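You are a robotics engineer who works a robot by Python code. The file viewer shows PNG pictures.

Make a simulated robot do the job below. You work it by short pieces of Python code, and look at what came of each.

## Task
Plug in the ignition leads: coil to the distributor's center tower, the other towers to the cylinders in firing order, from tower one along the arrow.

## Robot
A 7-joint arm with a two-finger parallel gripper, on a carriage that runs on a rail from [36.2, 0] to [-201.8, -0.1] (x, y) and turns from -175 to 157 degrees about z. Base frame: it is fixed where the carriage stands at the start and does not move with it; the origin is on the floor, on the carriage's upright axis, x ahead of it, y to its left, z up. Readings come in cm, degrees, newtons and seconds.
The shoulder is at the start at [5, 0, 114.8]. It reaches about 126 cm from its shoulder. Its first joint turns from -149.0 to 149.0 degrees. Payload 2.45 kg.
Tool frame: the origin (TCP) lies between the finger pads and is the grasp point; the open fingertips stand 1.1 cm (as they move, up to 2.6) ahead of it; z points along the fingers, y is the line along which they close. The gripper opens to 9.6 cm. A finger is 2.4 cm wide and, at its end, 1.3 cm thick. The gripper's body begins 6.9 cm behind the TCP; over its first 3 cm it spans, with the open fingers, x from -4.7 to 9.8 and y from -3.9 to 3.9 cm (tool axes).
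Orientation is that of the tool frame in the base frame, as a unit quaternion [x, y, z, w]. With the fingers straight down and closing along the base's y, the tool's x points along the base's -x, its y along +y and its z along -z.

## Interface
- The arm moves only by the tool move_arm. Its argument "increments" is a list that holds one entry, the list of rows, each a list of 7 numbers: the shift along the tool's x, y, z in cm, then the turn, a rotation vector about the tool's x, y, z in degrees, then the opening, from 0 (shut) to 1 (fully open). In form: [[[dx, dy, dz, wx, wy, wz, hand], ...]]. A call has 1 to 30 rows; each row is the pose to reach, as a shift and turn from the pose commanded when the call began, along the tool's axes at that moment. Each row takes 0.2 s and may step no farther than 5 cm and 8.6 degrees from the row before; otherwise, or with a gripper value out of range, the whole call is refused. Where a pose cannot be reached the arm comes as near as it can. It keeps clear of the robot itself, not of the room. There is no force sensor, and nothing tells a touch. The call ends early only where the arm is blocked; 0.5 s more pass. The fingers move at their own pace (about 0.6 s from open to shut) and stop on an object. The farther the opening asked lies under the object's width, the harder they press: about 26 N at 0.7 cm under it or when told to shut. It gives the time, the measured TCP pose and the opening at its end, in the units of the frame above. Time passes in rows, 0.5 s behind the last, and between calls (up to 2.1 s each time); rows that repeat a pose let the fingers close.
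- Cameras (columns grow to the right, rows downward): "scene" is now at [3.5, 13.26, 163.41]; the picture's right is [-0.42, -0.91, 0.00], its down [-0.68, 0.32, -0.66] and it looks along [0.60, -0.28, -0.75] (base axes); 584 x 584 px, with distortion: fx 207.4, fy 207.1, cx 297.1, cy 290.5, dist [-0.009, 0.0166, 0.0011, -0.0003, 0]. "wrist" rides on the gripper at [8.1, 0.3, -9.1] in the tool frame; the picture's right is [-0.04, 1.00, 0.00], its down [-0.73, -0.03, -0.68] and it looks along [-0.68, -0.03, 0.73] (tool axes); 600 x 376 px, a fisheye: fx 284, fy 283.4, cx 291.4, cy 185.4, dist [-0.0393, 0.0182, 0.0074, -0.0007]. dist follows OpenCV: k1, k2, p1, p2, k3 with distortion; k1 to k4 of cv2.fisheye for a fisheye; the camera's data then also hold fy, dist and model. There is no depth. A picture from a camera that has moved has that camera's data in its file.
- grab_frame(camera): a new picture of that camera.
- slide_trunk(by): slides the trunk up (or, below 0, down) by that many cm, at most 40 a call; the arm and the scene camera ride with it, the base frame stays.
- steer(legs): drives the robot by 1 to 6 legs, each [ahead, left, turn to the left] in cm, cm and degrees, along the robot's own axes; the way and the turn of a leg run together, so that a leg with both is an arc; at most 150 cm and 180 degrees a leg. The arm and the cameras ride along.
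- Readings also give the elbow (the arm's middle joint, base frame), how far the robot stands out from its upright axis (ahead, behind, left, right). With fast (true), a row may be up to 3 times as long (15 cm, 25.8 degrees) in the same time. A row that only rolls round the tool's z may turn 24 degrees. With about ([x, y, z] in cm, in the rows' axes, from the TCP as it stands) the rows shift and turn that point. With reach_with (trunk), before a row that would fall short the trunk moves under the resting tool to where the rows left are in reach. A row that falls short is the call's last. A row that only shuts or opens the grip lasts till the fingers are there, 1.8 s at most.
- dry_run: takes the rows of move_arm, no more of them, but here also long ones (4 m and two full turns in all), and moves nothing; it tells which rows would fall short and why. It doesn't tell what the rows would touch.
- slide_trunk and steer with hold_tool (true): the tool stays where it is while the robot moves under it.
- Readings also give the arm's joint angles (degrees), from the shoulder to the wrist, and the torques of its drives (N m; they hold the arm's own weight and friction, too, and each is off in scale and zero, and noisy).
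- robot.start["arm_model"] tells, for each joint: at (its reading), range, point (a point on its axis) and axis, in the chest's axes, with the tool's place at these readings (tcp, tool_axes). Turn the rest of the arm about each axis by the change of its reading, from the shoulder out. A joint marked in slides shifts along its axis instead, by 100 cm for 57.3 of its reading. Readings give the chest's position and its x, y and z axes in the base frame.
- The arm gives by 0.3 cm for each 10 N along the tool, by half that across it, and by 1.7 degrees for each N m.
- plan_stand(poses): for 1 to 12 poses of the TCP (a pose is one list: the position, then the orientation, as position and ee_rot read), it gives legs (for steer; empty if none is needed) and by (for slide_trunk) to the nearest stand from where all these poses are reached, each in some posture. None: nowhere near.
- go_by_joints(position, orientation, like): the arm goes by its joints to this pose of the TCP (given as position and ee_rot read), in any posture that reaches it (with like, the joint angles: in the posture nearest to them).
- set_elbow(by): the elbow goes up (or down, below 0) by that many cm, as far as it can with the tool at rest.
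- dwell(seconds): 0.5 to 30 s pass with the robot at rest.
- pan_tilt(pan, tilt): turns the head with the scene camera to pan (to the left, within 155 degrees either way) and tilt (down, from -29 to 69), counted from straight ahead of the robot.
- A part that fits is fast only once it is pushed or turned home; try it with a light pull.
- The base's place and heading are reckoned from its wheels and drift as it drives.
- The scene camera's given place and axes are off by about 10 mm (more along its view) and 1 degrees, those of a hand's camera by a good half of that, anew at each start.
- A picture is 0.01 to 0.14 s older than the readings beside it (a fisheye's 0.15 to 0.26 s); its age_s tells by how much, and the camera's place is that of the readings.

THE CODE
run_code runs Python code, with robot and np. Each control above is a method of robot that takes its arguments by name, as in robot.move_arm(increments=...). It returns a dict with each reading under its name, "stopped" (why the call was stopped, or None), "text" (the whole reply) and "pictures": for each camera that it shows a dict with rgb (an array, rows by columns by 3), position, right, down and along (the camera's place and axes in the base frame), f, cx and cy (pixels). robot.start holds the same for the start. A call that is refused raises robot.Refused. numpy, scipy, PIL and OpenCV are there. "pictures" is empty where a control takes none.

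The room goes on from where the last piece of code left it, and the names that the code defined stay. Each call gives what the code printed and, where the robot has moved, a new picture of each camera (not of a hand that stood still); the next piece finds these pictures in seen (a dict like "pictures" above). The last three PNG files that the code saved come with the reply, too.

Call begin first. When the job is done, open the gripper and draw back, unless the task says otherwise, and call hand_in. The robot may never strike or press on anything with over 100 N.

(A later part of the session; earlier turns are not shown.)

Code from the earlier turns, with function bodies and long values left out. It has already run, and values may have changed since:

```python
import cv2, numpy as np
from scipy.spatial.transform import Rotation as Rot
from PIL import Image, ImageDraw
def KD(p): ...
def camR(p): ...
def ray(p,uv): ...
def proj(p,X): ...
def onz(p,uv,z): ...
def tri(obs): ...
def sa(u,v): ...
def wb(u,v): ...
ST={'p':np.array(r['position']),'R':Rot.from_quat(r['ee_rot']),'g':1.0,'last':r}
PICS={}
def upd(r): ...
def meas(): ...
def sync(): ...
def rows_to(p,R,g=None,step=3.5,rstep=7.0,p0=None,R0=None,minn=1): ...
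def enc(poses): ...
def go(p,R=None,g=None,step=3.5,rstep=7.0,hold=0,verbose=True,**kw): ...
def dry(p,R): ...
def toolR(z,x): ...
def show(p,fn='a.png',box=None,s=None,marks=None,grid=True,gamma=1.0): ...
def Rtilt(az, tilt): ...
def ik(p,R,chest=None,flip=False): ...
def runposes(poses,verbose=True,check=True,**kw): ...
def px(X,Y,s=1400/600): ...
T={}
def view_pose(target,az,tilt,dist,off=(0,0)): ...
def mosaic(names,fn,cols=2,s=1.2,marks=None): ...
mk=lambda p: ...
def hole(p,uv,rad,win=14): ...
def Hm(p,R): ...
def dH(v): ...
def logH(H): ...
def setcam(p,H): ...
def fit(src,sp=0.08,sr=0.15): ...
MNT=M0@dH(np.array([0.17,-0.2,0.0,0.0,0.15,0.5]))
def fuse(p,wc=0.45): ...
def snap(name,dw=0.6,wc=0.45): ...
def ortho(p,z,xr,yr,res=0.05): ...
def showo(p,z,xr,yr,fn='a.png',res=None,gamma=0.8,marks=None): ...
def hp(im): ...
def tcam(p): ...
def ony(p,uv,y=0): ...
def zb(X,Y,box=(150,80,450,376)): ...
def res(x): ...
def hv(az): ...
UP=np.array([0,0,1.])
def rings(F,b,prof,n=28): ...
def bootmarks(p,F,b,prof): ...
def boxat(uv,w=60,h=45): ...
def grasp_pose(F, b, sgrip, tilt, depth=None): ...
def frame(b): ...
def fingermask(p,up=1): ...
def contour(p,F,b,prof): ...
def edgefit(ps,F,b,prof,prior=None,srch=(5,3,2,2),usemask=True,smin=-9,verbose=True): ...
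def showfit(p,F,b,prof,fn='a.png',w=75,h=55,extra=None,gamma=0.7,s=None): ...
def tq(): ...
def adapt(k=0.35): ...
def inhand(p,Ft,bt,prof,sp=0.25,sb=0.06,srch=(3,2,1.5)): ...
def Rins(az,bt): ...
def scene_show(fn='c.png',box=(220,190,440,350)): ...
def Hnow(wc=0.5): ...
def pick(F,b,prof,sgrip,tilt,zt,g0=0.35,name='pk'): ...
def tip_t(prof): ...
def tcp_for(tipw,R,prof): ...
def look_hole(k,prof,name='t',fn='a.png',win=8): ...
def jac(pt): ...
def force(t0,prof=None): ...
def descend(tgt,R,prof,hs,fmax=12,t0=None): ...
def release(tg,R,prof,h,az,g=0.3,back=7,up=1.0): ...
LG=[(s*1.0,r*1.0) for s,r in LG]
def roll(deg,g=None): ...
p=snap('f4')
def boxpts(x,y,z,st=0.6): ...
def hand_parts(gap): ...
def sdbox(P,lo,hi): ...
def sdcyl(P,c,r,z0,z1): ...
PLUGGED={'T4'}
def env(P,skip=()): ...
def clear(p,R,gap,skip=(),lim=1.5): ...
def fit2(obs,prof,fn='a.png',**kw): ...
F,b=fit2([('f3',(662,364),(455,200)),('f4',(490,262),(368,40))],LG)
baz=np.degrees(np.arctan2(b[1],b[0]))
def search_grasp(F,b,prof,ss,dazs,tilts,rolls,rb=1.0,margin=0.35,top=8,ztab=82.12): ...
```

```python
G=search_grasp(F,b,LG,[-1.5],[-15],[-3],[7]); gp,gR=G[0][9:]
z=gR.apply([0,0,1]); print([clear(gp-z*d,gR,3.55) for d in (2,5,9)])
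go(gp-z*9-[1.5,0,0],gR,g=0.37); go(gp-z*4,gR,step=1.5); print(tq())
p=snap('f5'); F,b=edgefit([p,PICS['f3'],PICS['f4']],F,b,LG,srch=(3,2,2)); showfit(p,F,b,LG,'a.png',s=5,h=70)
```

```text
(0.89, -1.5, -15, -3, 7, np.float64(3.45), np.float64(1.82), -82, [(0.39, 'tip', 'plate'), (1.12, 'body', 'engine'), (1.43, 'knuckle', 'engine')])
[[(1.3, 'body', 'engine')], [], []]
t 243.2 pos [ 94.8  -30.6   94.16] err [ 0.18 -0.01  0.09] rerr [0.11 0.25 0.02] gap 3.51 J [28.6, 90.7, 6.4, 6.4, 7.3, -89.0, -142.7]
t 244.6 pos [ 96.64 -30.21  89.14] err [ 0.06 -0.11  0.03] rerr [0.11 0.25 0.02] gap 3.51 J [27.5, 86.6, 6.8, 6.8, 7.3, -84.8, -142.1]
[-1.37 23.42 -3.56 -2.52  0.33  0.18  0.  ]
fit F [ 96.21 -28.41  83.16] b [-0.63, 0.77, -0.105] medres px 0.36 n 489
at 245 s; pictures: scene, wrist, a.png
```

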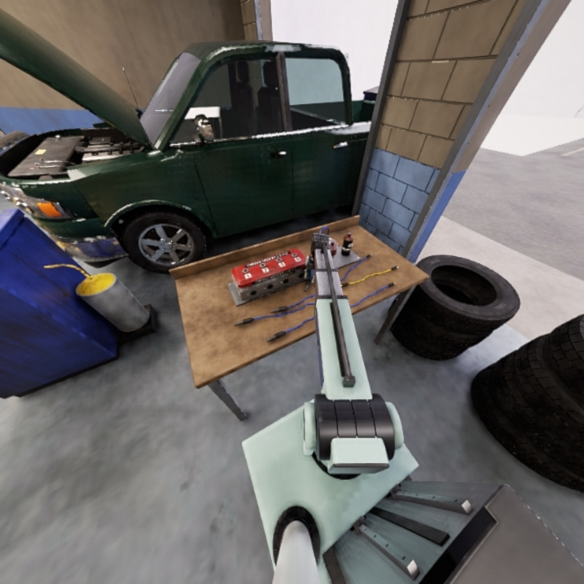

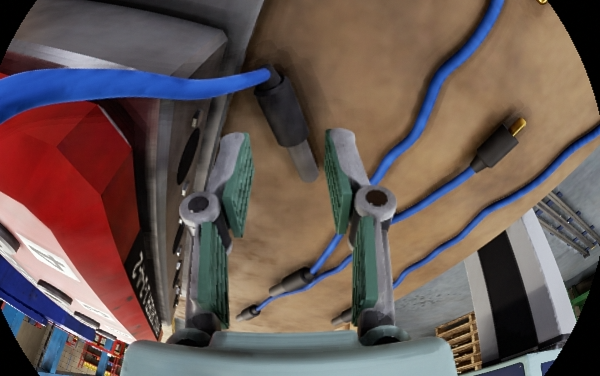

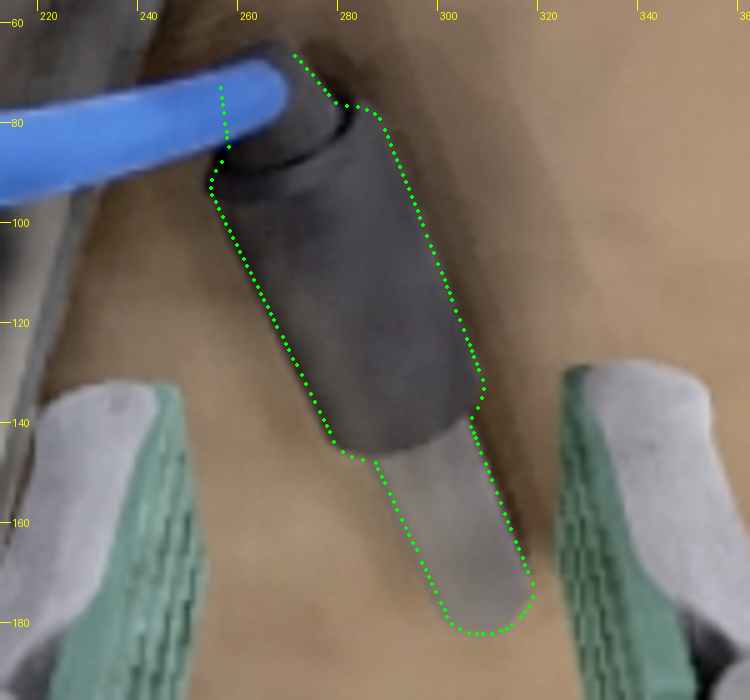

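```python
t0=None
for d in (3,2,1,0.4,0):
    go(gp-z*d,gR,verbose=False,hold=1)
    if t0 is None: t0=tq()
    f=force(t0); print(d,f.round(1),meas()[0]-ST['p'])
    if np.linalg.norm(f)>5: break
p=snap('f6'); show(p,'a.png',s=1.6)
if d==0:
    go(gp,g=0,hold=3)
    go(gp+[-2.5,0,1.5],step=1)
    Ft=gR.inv().apply(F-gp); bt=gR.inv().apply(b); c=Ft-1.5*bt; bt[1]=0; bt/=np.linalg.norm(bt); Ft=c+1.5*bt; Ft[1]=0.08; print(Ft,bt)
    p=snap('t'); f_,b_=inhand(p,Ft,bt,LG,sp=0.4,sb=0.1,srch=(5,3,2)); showfit(tcam(p),f_,b_,LG,'b.png',s=5,h=70)
```

```text
3 [0. 0. 0.] [-0.11 -0.1   0.03]
2 [ 0.4  0.2 -1.6] [-0.18 -0.07 -0.08]
1 [ 0.5 -0.1 -1.5] [-0.05 -0.11  0.01]
0.4 [ 0.3  0.1 -1.8] [-0.06  0.02 -0.06]
0 [ 0.7 -0.2 -0.9] [-0.08 -0.17  0.05]
t 250.6 pos [ 96.89 -29.64  85.24] err [-0.05  0.07  0.09] rerr [0.11 0.25 0.02] gap 2.11 J [27.1, 83.4, 6.9, 6.9, 7.4, -81.5, -142.1]
t 251.7 pos [ 94.36 -29.67  86.6 ] err [-0.08  0.04 -0.05] rerr [-0.05  0.23 -0.09] gap 2.11 J [28.1, 84.4, 6.3, 6.3, 7.4, -82.6, -143.0]
[-1.44  0.08  2.04] [-0.99  0.    0.13]
in hand F [-1.46  0.06  2.11] b [-0.989, -0.014, 0.15] beta -81.4 tip [-5.42  0.01  2.71]
at 252 s; pictures: scene, wrist, a.png, b.png
```

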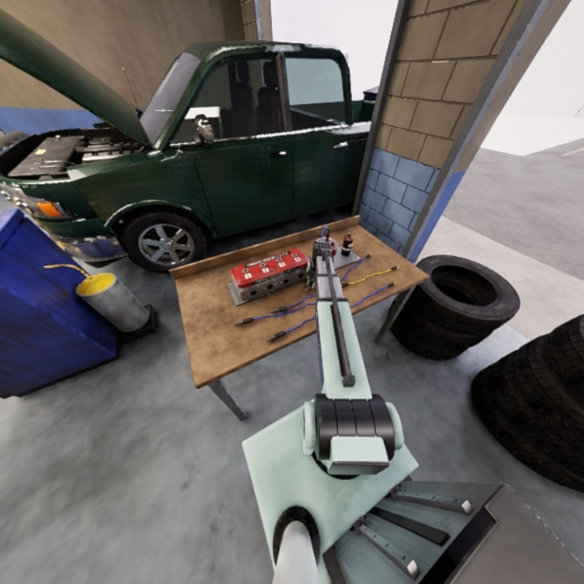

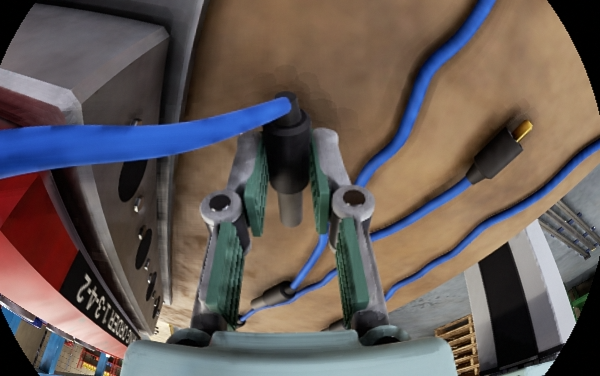

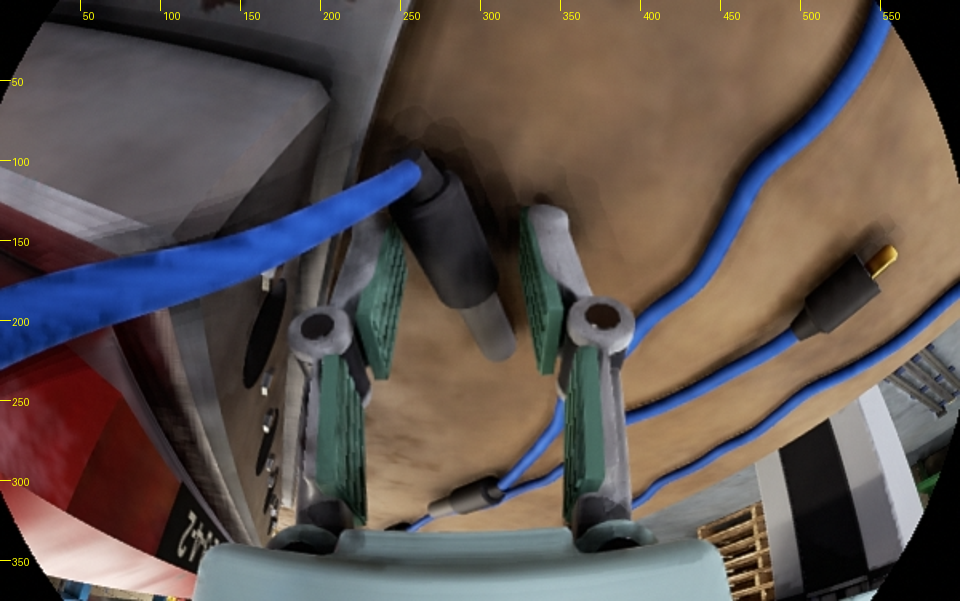

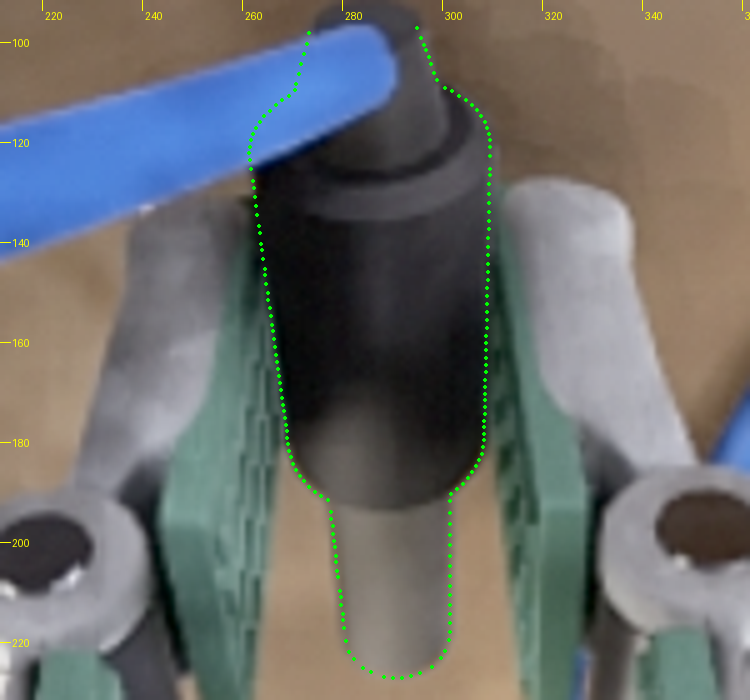

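```python
Ft=(Ft+f_)/2; bt=(bt+b_)/2; bt[1]=0; bt/=np.linalg.norm(bt); Ft[1]=0.07
for az in (-90,-70,-55,-45,-35,0,10):
    R=Rins(az,bt); print(az,[ (clear(tcp_for(T['C4']+UP*h,R,LG),R,2.1,lim=1.0)) for h in (-2.5,-4)],ik(tcp_for(T['C4']+UP*1,R,LG),R),ik(tcp_for(T['C4']-UP*4,R,LG),R)[0])
go([94,-29,93],Rtilt(-62,35),step=1.5,rstep=5)
go([97,-27,104],Rins(-58,bt),step=1.5,rstep=5)
p=snap('t'); f_,b_=inhand(p,Ft,bt,LG); showfit(tcam(p),f_,b_,LG,'b.png',s=5,h=70); scene_show()
```

```text
-90 [[(-0.47, 'body', 'C3'), (0.03, 'body', 'engine'), (0.55, 'wrist', 'engine'), (0.61, 'wrist', 'C1'), (0.8, 'body', 'C2'), (0.86, 'wrist', 'C2')], [(-1.47, 'body', 'engine'), (-1.24, 'body', 'C3'), (-0.95, 'wrist', 'engine'), (-0.88, 'wrist', 'C1'), (-0.52, 'wrist', 'C2'), (0.18, 'tip', 'C4'), (0.66, 'body', 'C2'), (0.68, 'tip', 'engine')]] (array([  2.7,  82.9,   8.9,   8.9, -82.4, -86.4, -83.3]), True) [  2.7  79.2   9.1   9.1 -82.7 -85.9 -79.7]
-70 [[(-0.47, 'body', 'C3'), (0.03, 'body', 'engine'), (0.75, 'wrist', 'engine')], [(-1.47, 'body', 'engine'), (-0.75, 'body', 'C3'), (-0.75, 'wrist', 'engine'), (0.18, 'tip', 'C4'), (0.68, 'tip', 'engine'), (0.92, 'body', 'C2')]] (array([  4.1,  82.1,   6.7,   6.7, -84.9, -65.2, -84.9]), True) [  4.1  78.    6.9   6.9 -86.7 -64.9 -80.5]
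-55 [[(0.03, 'body', 'engine'), (0.67, 'body', 'C3')], [(-1.47, 'body', 'engine'), (0.18, 'tip', 'C4'), (0.51, 'body', 'C3'), (0.68, 'tip', 'engine'), (0.88, 'wrist', 'engine')]] (array([  7. ,  81.4,   5.2,   5.2, -87. , -47.5, -85.7]), True) [  7.   77.1   5.5   5.5 -91.  -47.4 -79.8]
-45 [[(0.03, 'body', 'engine')], [(-1.47, 'body', 'engine'), (0.18, 'tip', 'C4'), (0.68, 'tip', 'engine')]] (array([  9.8,  81.1,   4.5,   4.5, -88.9, -34.8, -85.8]), True) [  9.8  76.5   4.7   4.7 -95.4 -35.  -77.9]
-35 [[(0.03, 'body', 'engine')], [(-1.47, 'body', 'engine'), (0.18, 'tip', 'C4'), (0.68, 'tip', 'engine')]] (array([ 13.2,  80.8,   3.9,   3.9, -91.7, -21.6, -85. ]), True) [  13.2   76.1    4.2    4.2 -103.2  -22.2  -72.6]
0 [[], [(0.18, 'tip', 'C4'), (0.68, 'tip', 'engine')]] (array([ 26.8,  80.9,   4.1,   4.1,  90.5, -26.5,  85.5]), True) [ 26.8  76.2   4.4   4.4  99.6 -26.9  75.2]
10 [[], [(0.18, 'tip', 'C4'), (0.68, 'tip', 'engine')]] (array([ 30. ,  81.2,   4.7,   4.7,  88.1, -39.6,  85.8]), True) [ 30.   76.7   5.    5.   93.6 -39.6  78.8]
t 254.4 pos [ 93.97 -29.01  93.05] err [-0.03 -0.01  0.05] rerr [0.09 0.19 0.01] gap 2.11 J [18.0, 86.1, 3.5, 3.5, -26.7, -62.2, -128.6]
t 257.1 pos [ 97.12 -26.96 103.96] err [ 0.12  0.04 -0.04] rerr [-0.17 -0.09  0.37] gap 2.11 J [9.5, 81.6, 2.3, 2.3, -87.0, -47.7, -85.8]
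in hand F [-1.45  0.07  2.11] b [-0.99, -0.014, 0.143] beta -81.8 tip [-5.4   0.01  2.68]
at 258 s; pictures: scene, wrist, b.png, c.png
```

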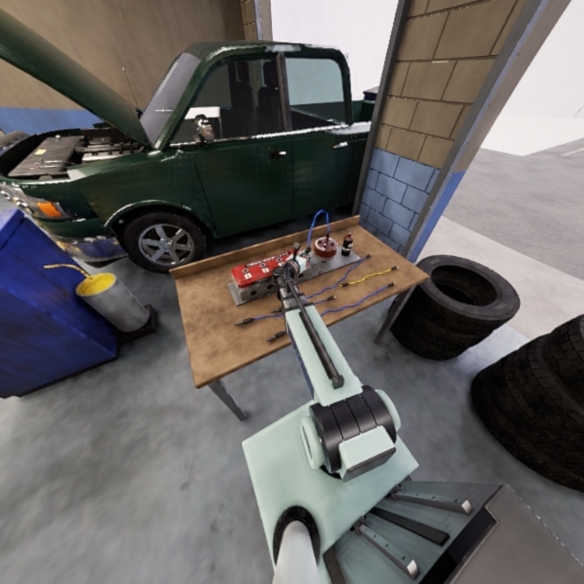

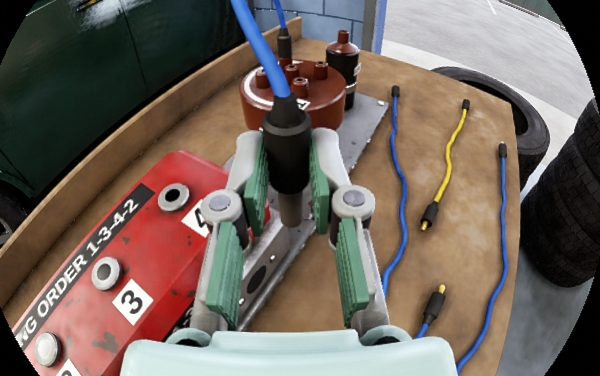

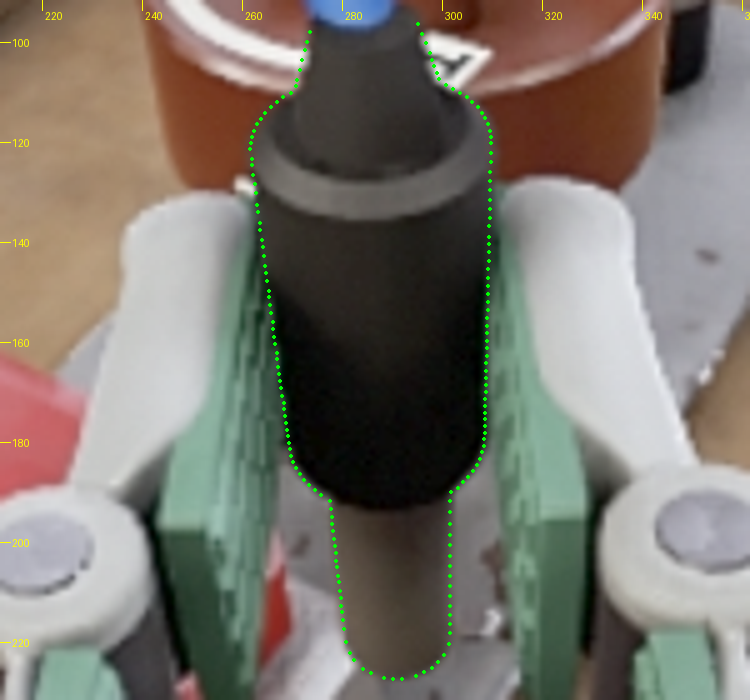

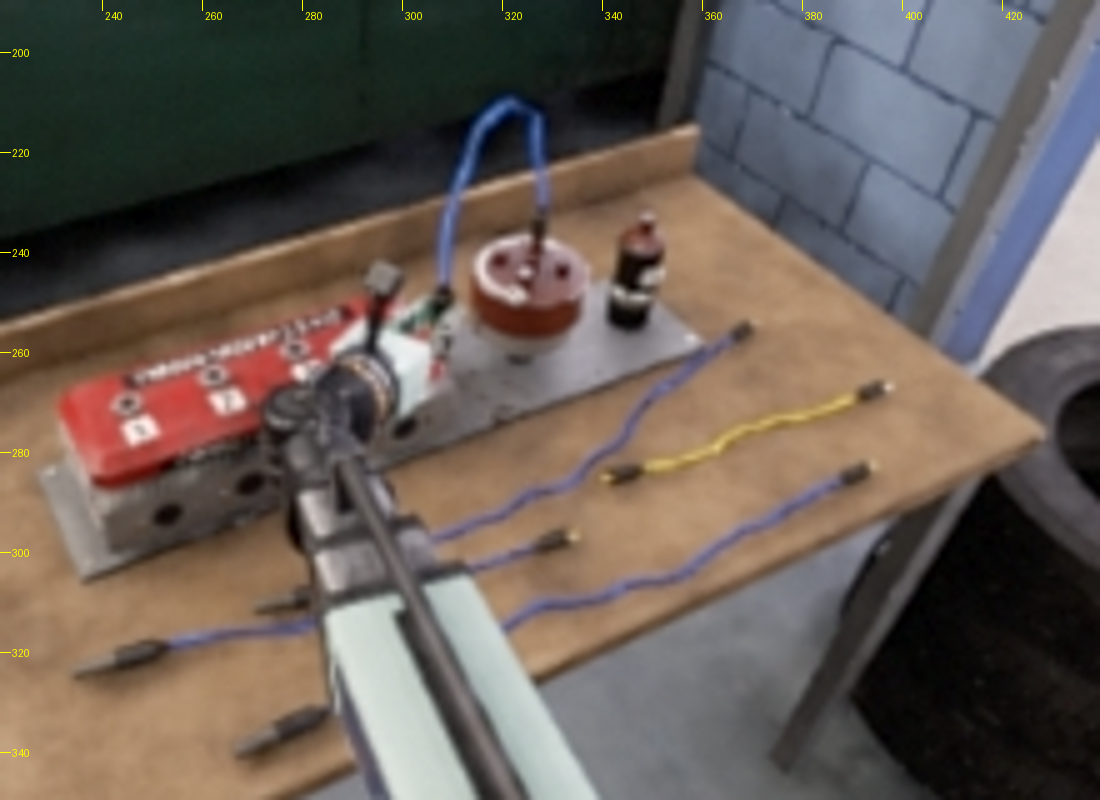

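```python
Ri=Rins(-48,bt)
go(tcp_for(T['C4']+UP*2.0-hv(-48)*3,Ri,LG),Ri,step=2)
go(tcp_for(T['C4']+UP*2.0,Ri,LG),Ri,step=2)
p=look_hole('C4',LG,'h0'); scene_show('b.png')
```

```text
t 259.2 pos [106.1  -23.39 103.18] err [-0.01 -0.06 -0.05] rerr [-0.16  0.02  0.  ] gap 2.11 J [7.1, 81.8, 4.0, 4.0, -87.5, -40.5, -86.7]
t 260.3 pos [108.13 -25.57 103.29] err [ 0.01 -0.01  0.06] rerr [-0.14  0.1  -0.18] gap 2.11 J [8.8, 82.1, 4.6, 4.6, -87.3, -38.8, -87.3]
   T3 [387.41  89.85] offset [-0.27  0.19  0.  ] r 0.2
   TC [418.33  90.83] offset [-0.28  0.24  0.  ] r 0.18
   C4 [295.7  238.12] offset [-0.22 -0.01  0.  ] r 0.65
tip - socket [-0.   -0.01  2.03]
at 261 s; pictures: scene, wrist, a.png, b.png
```

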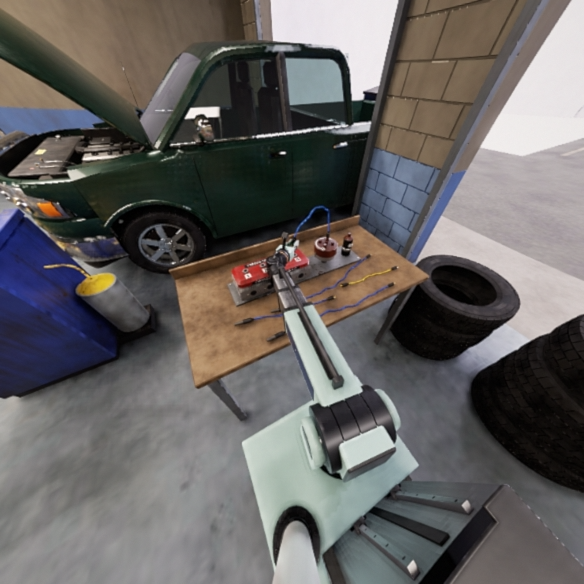

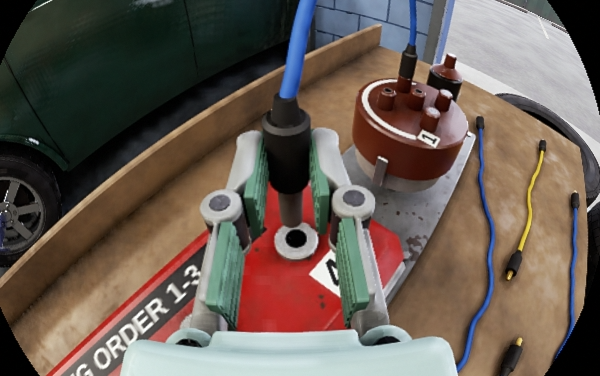

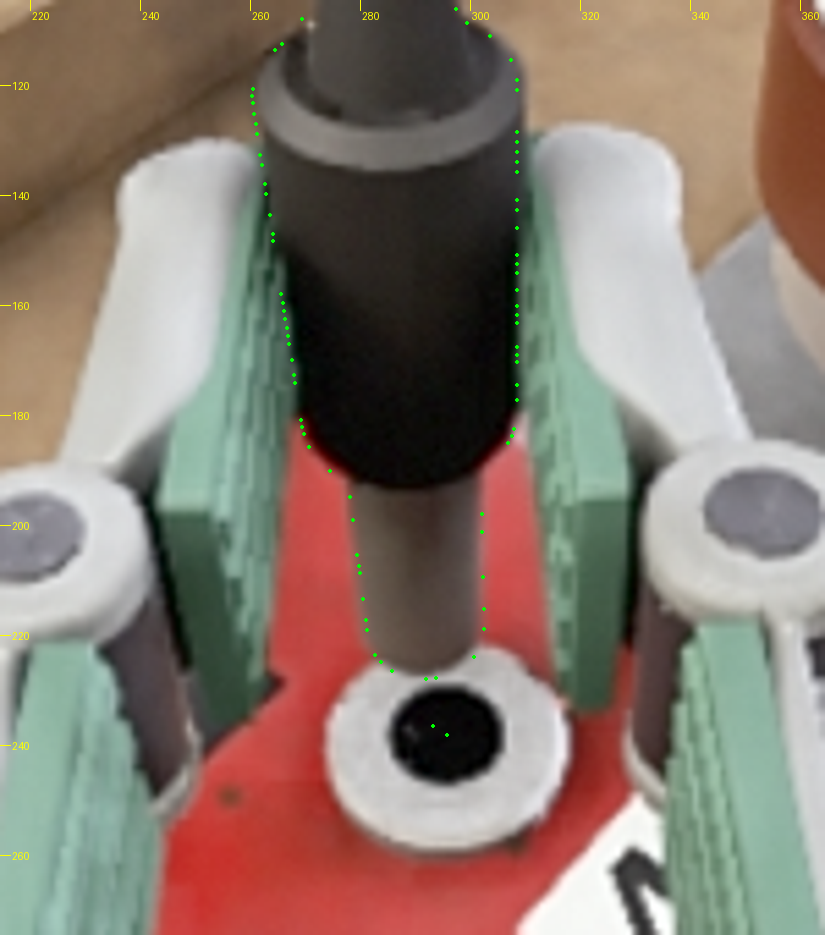

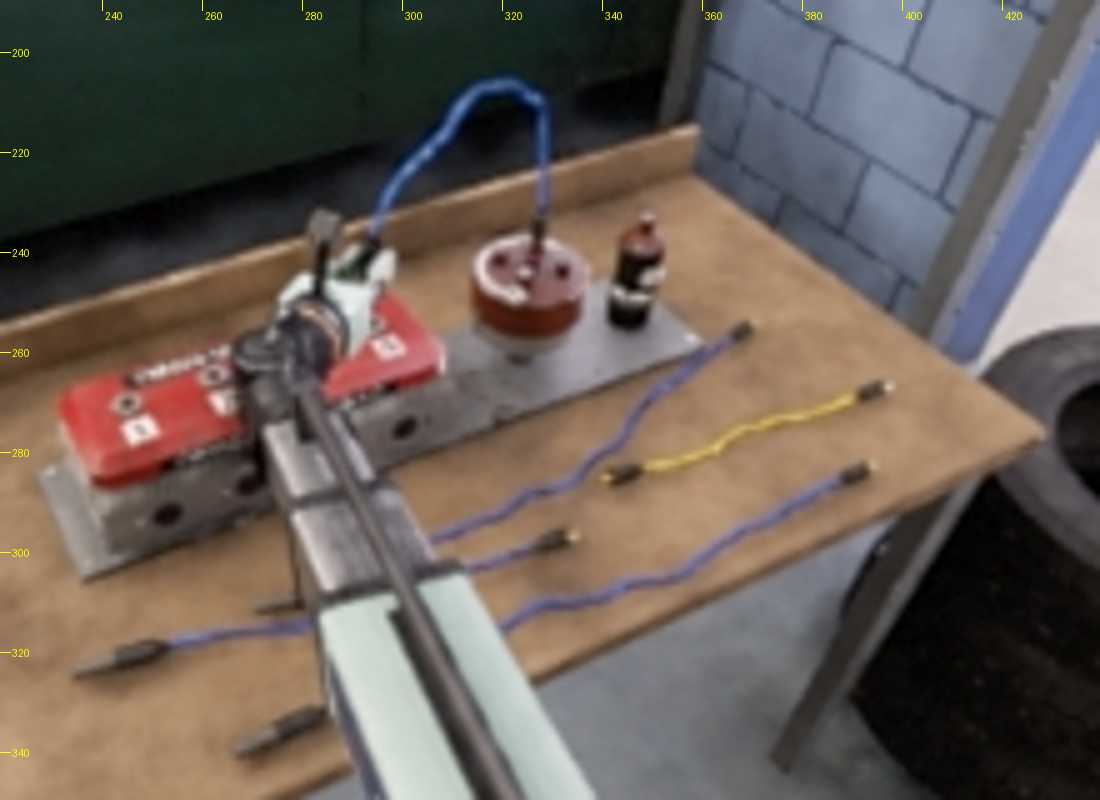

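```python
def insert(tg,R,prof,hs,fmax=12,t0=None,relief=0.018,lmax=8):
    tg=np.array(tg,float)
    for h in hs:
        go(tcp_for(tg+UP*h,R,prof),R,verbose=False,hold=1,step=1.0)
        if t0 is None: t0=tq()
        f=force(t0); mp,mR=meas(); tw=mp+mR.apply(tip_t(prof))
        print(f'h {h:5.2f} tip',tw-tg,'F',f.round(1),'rerr',np.degrees((mR*R.inv()).as_rotvec()).round(1))
        if np.hypot(*f[:2])>1.5: tg[:2]+=relief*f[:2]
        if abs(f[2])>fmax or np.hypot(*f[:2])>lmax: break
    return tg,t0,h,f
tg=T['C4']+0.22*hv(-138)
go(tcp_for(tg+UP*0.9,Ri,LG),Ri,step=1); p=look_hole('C4',LG,'h1')
tg,t0,h,f=insert(tg,Ri,LG,[0.5,0.25,0,-0.2,-0.4,-0.6,-0.9,-1.3,-1.7,-2.1],fmax=6); print(tg-T['C4'])
p=look_hole('C4',LG,'h2','b.png')
```

```text
t 261.7 pos [108.01 -25.8  102.19] err [ 0.06 -0.09  0.06] rerr [-0.17  0.03 -0.21] gap 2.05 J [9.1, 81.0, 4.6, 4.6, -88.7, -38.5, -85.5]
   T3 [386.36  80.05] offset [-0.21  0.16  0.  ] r 0.18
   TC [417.69  81.15] offset [-0.17  0.19  0.  ] r 0.16
   C3 [183.83 322.62] offset [ 0.29 -0.03  0.  ] r 0.36
tip - socket [-0.18 -0.18  0.91]
h  0.50 tip [-0.02 -0.06  0.58] F [0. 0. 0.] rerr [-0.2  0.  -0.2]
h  0.25 tip [0.12 0.06 0.3 ] F [-0.1 -0.2  0.1] rerr [-0.2  0.  -0.1]
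h  0.00 tip [-0.08  0.05  0.23] F [ 0.5 -0.2  3.4] rerr [-0.4 -0.1 -0.1]
h -0.20 tip [-0.09  0.06  0.22] F [ 1.4 -0.1 10.2] rerr [-0.7 -0.4  0. ]
[-0.16 -0.15  0.  ]
   T3 [387.22  75.38] offset [-0.22  0.09  0.  ] r 0.17
   TC [418.8  76.8] offset [-0.2   0.11  0.  ] r 0.16
   C3 [180.67 320.97] offset [0.05 0.03 0.  ] r 0.53
tip - socket [-0.26 -0.08  0.22]
at 265 s; pictures: scene, wrist, a.png, b.png
```

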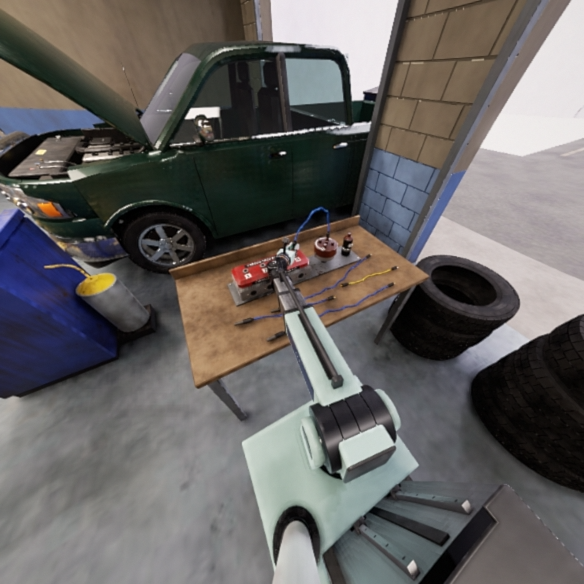

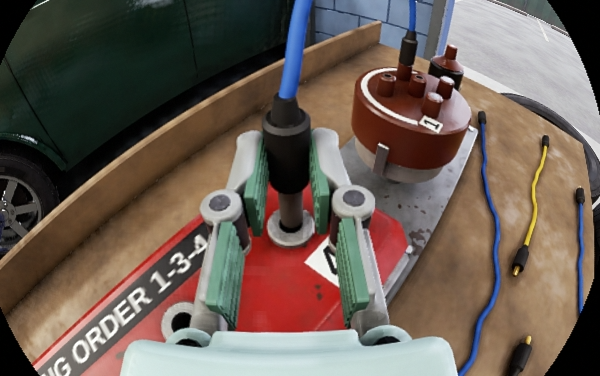

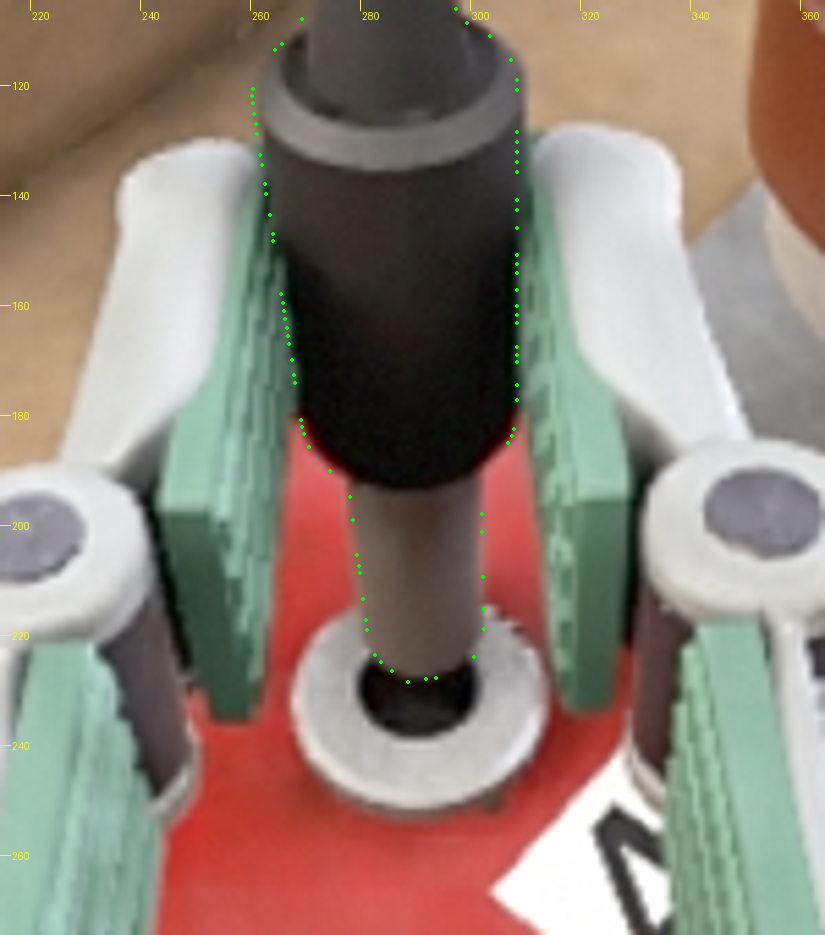

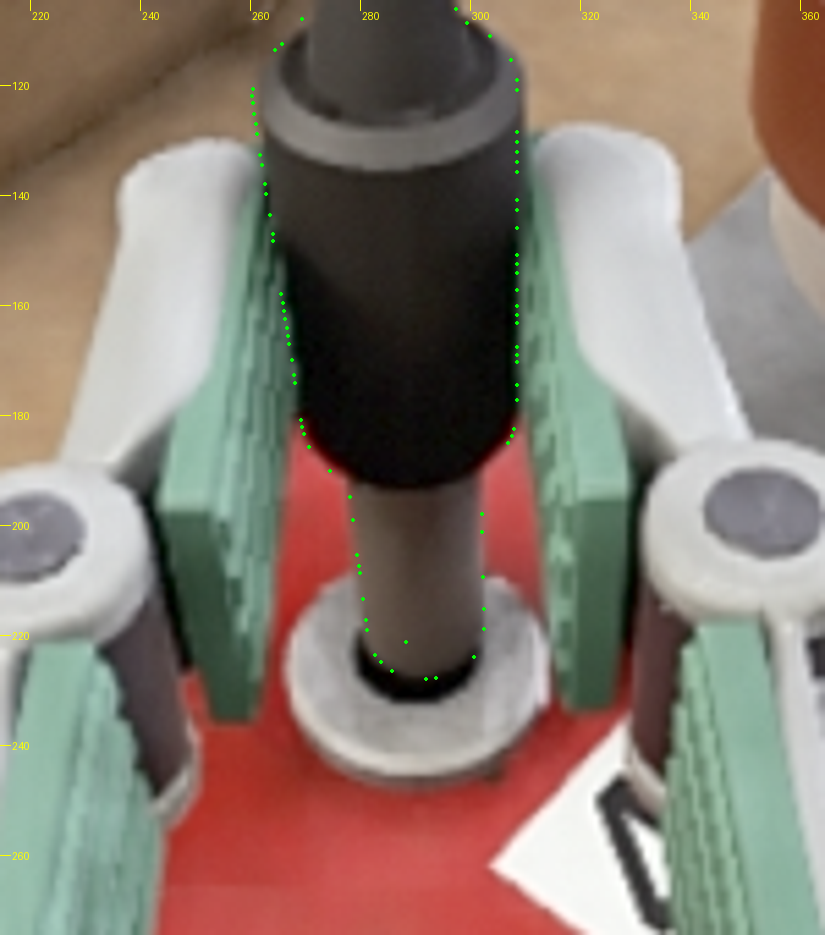

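```python
go(tcp_for(tg+UP*0.7,Ri,LG),Ri,verbose=False)
k=1.018; cam=MNT[:3,3]
old=tip_t(LG); LG=[(s*k,r*k) for s,r in LG]; Ft=cam+(Ft-cam)*k; print(Ft,Ri.apply(tip_t(LG)-old))
tg=T['C4']+0.20*hv(-138)-0.1*hv(-48)
tg,t0,h,f=insert(tg,Ri,LG,[0.5,0.25,0,-0.2,-0.4,-0.6,-0.9,-1.3,-1.7,-2.1],fmax=6); print(tg-T['C4'])
p=look_hole('C4',LG,'h2','b.png')
```

```text
[-1.63  0.06  2.27] [ 0.12 -0.12 -0.27]
h  0.50 tip [-0.02 -0.03  0.42] F [0. 0. 0.] rerr [-0.3 -0.  -0.1]
h  0.25 tip [0.09 0.14 0.27] F [ 0.3 -0.2  0.5] rerr [-0.3 -0.  -0.1]
h  0.00 tip [ 0.1   0.03 -0.15] F [0.2 0.2 1.2] rerr [-0.2 -0.1 -0. ]
h -0.20 tip [ 0.06  0.05 -0.24] F [0.2 0.5 0.4] rerr [-0.3 -0.  -0.1]
h -0.40 tip [-0.06  0.1  -0.42] F [1.2 0.5 1.1] rerr [-0.1 -0.1 -0.1]
h -0.60 tip [ 0.    0.03 -0.69] F [ 0.4 -0.1 -0.1] rerr [-0.2 -0.1 -0. ]
h -0.90 tip [ 0.   -0.03 -0.84] F [0.2 0.2 0.7] rerr [-0.1  0.1 -0.2]
h -1.30 tip [ 0.02  0.08 -1.34] F [2.2 0.7 1.3] rerr [-0.1 -0.2  0.1]
h -1.70 tip [ 0.11  0.12 -1.68] F [2.1 0.3 4.3] rerr [-0.4 -0.1  0. ]
h -2.10 tip [ 0.08  0.09 -2.07] F [0.9 0.5 4.5] rerr [-0.4 -0.1  0. ]
[-0.14 -0.04  0.  ]
   T3 [390.23  55.3 ] offset [-0.16  0.28  0.  ] r 0.16
   C3 [171.39 311.15] offset [-0.11 -0.05  0.  ] r 0.68
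tip - socket [-0.13 -0.01 -2.1 ]
at 273 s; pictures: scene, wrist, b.png
```

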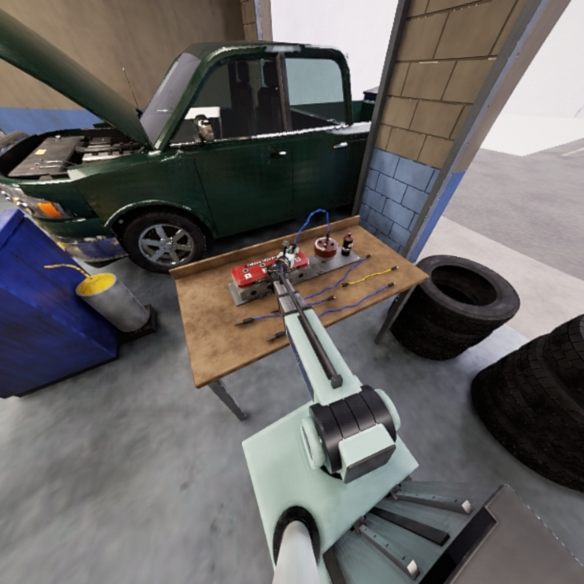

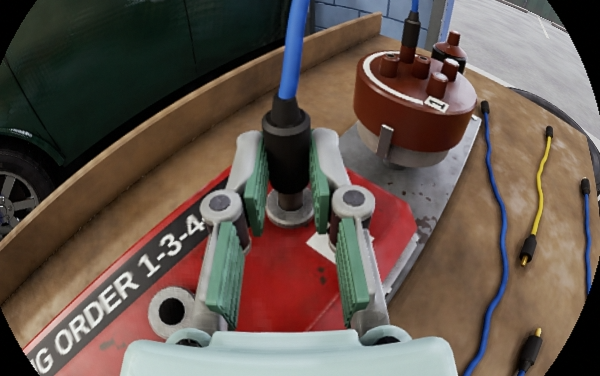

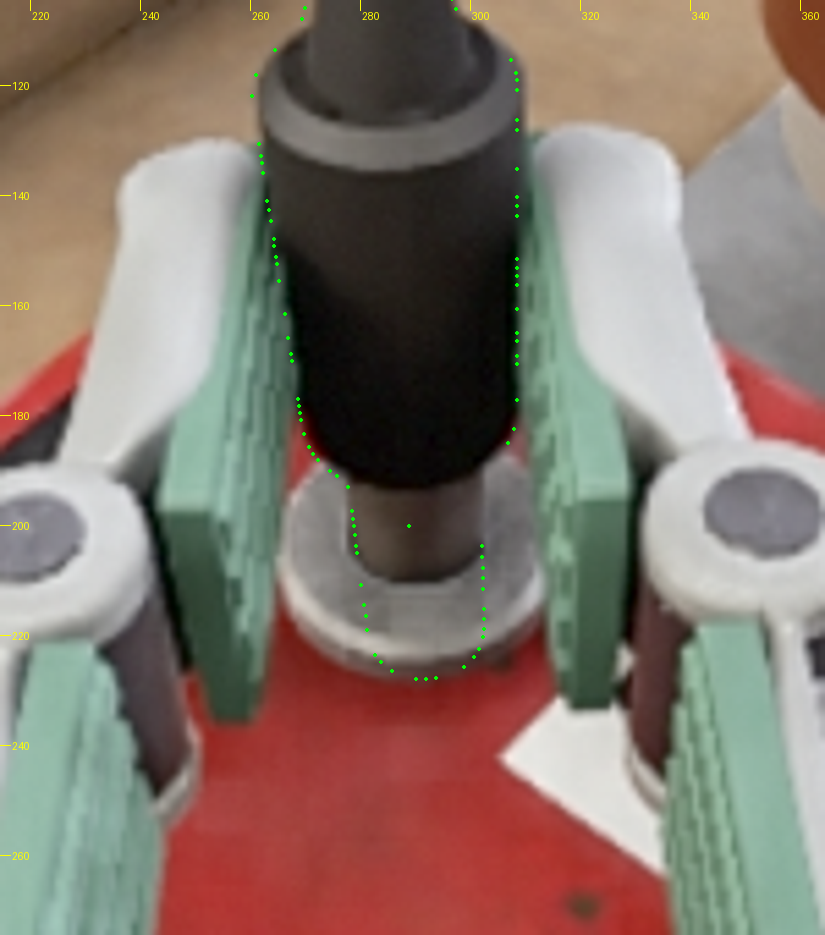

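```python
TG={'C4':tg.copy()}
release(tg,Ri,LG,-2.0,-48,g=0.36,back=10,up=3)
p=snap('t'); show(p,'a.png',s=1.6); scene_show('b.png')
PLUGGED.add('C4')
```

```text
t 277.5 pos [101.2  -18.19 102.53] err [ 0.03 -0.14  0.03] rerr [-0.27 -0.02 -0.1 ] gap 3.43 J [2.2, 80.1, 2.5, 2.5, -88.8, -45.3, -83.9]
at 278 s; pictures: scene, wrist, a.png, b.png
```

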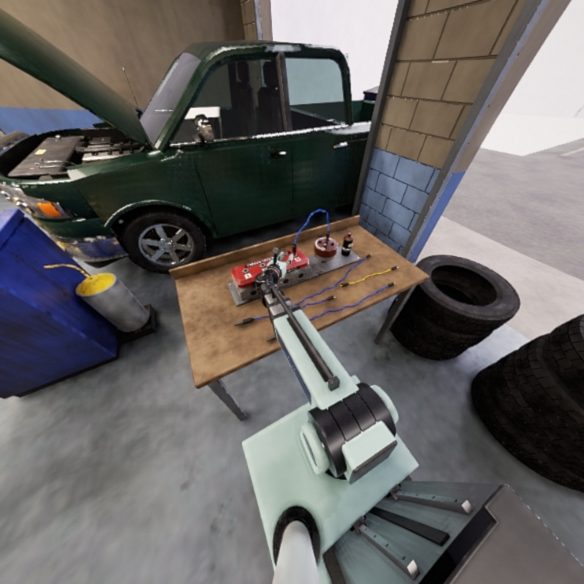

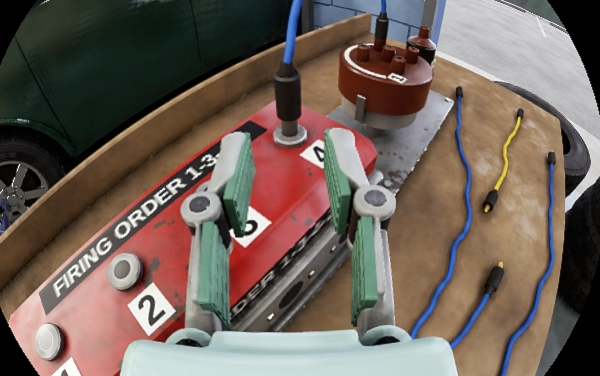

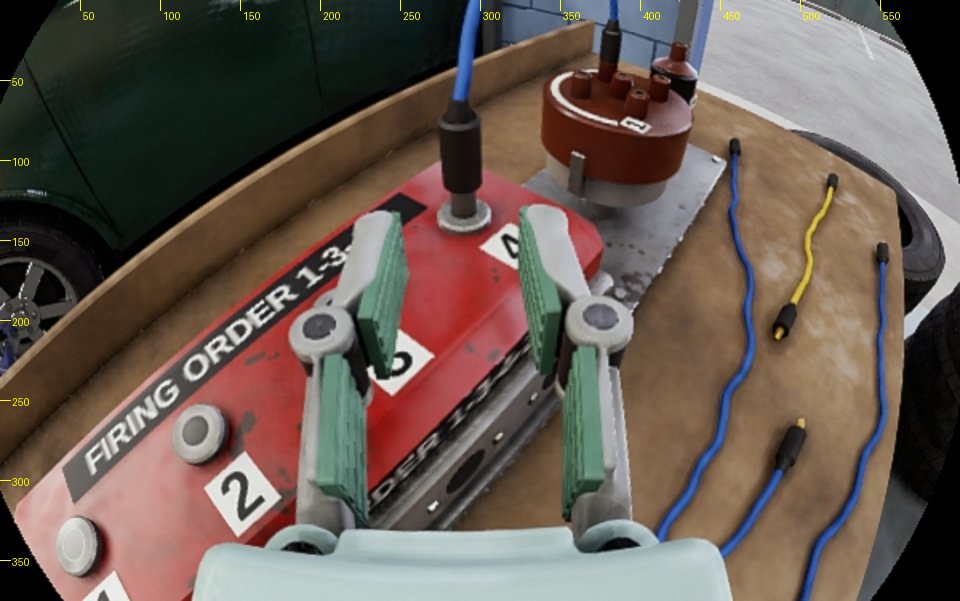

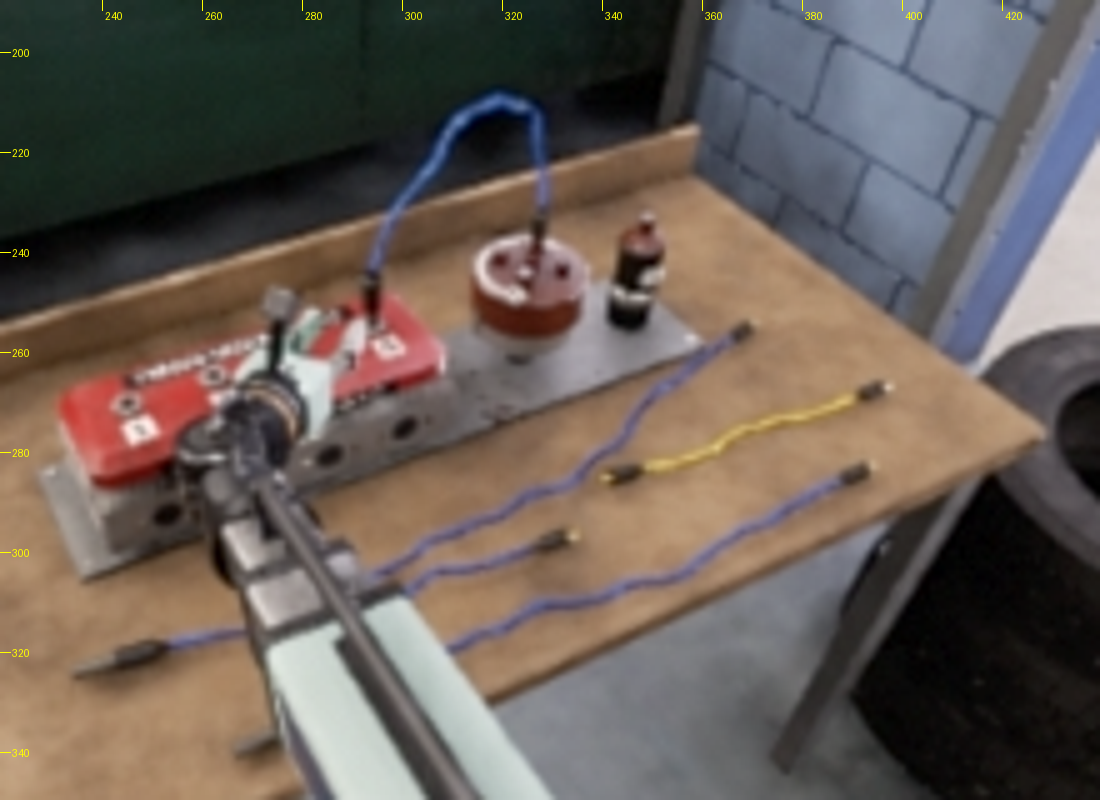

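```python
go([95,-8,104],Rtilt(-70,45))
go([89.5,6,93],Rtilt(-97,-18),g=0.38)
p=snap('g0'); show(p,'a.png')
```

```text
t 280.2 pos [ 94.97  -7.88 104.07] err [-0.03  0.12  0.07] rerr [-0.04  0.1   0.06] gap 3.43 J [-6.6, 94.5, 3.2, 3.2, -43.9, -83.7, -103.0]
t 282.7 pos [89.37  5.96 93.  ] err [-0.13 -0.04  0.  ] rerr [-0.06  0.11  0.12] gap 3.59 J [0.6, 88.8, 2.8, 2.8, 17.8, -87.1, -84.4]
at 283 s; pictures: scene, wrist, a.png
```

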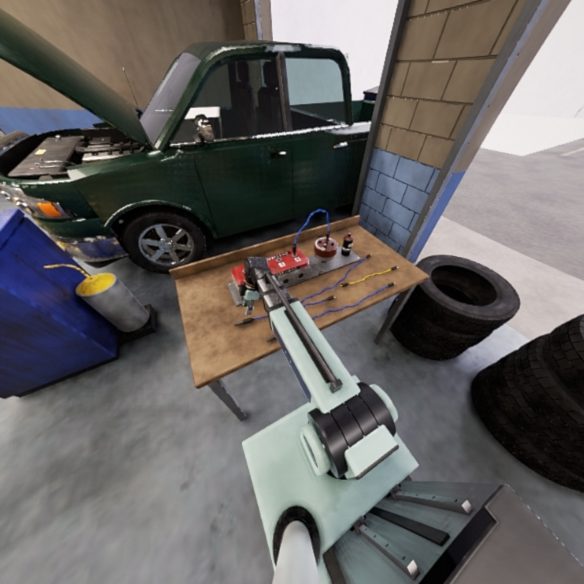

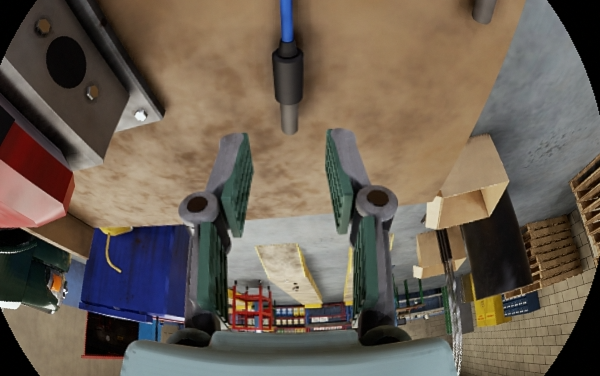

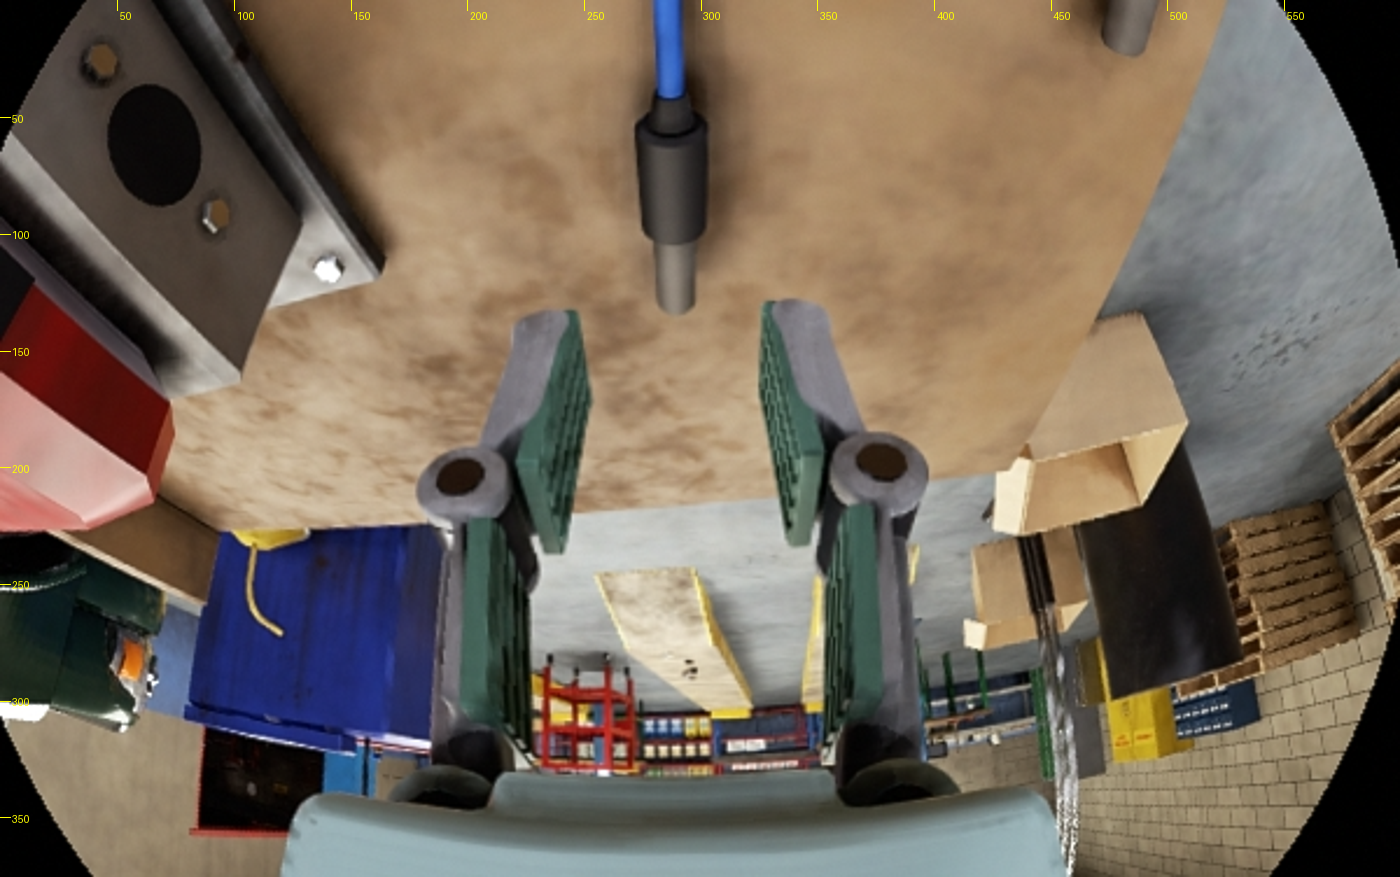

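```python
def fit1(p,tip,neck,prof,z,fn='a.png'):
    t=onz(p,px(*tip),z); n=onz(p,px(*neck),z); b=(t-n)/np.linalg.norm(t-n); F=(t+n)/2-b*(prof[0][0]+prof[-1][0])/2
    F,b=edgefit([p],F,b,prof,prior=lambda f,b:np.r_[(f[2]-z)/0.05,b[2]/0.01]); showfit(p,F,b,prof,fn,s=5,h=70); return F,b
F,b=fit1(p,(675,302),(670,88),LG,83.08)
gp,gR=grasp_pose(F,b,-2.5,18,1.85); print(gp,clear(gp,gR,3.6),ik(gp,gR))
go(gp+UP*3,gR)
Ft,bt=pick(F,b,LG,-2.5,18,84.86,g0=0.38)
go(ST['p']+[0,-1,6],step=2)
p=snap('t'); f_,b_=inhand(p,Ft,bt,LG); showfit(tcam(p),f_,b_,LG,'b.png',s=5,h=70)
```

```text
fit F [89.87  9.94 83.08] b [0.149, 0.989, -0.002] medres px 0.26 n 121
[89.42  6.9  84.85] [(-0.0, 'tip', 'table')] (array([ -0.4,  80.5,   2.9,   2.9,  18.1, -78.2, -84.4]), True)
t 284.3 pos [89.55  6.97 87.73] err [ 0.13  0.07 -0.12] rerr [0.15 0.25 0.17] gap 3.59 J [-0.4, 83.5, 2.8, 2.8, 18.0, -81.3, -83.7]
t 286.0 pos [89.38  6.92 84.89] err [-0.03  0.02  0.03] rerr [0.06 0.17 0.16] gap 3.59 J [-0.4, 80.5, 2.9, 2.9, 18.1, -78.4, -84.7]
[-0.5  19.34 -6.37 -4.2   0.51  0.12 -0.09] [-0.76 18.96 -7.23 -4.86  0.63  0.19 -0.13]
fit F [89.9   9.8  83.12] b [0.152, 0.988, -0.004] medres px 0.24 n 139
t 288.0 pos [89.37  6.91 84.91] err [-0.04  0.01  0.05] rerr [0.06 0.17 0.16] gap 2.08 J [-0.4, 80.5, 2.9, 2.9, 18.1, -78.4, -84.7]
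before closing [-2.29 -0.07  2.57] [-0.95, -0.005, 0.312]
t 289.3 pos [89.34  5.99 90.76] err [-0.07  0.09 -0.1 ] rerr [0.06 0.17 0.16] gap 2.08 J [0.6, 86.6, 2.8, 2.8, 17.9, -84.5, -83.7]
in hand F [-2.35  0.08  2.66] b [-0.951, 0.001, 0.308] beta -72.1 tip [-6.23  0.08  3.92]
at 290 s; pictures: scene, wrist, a.png, b.png
```

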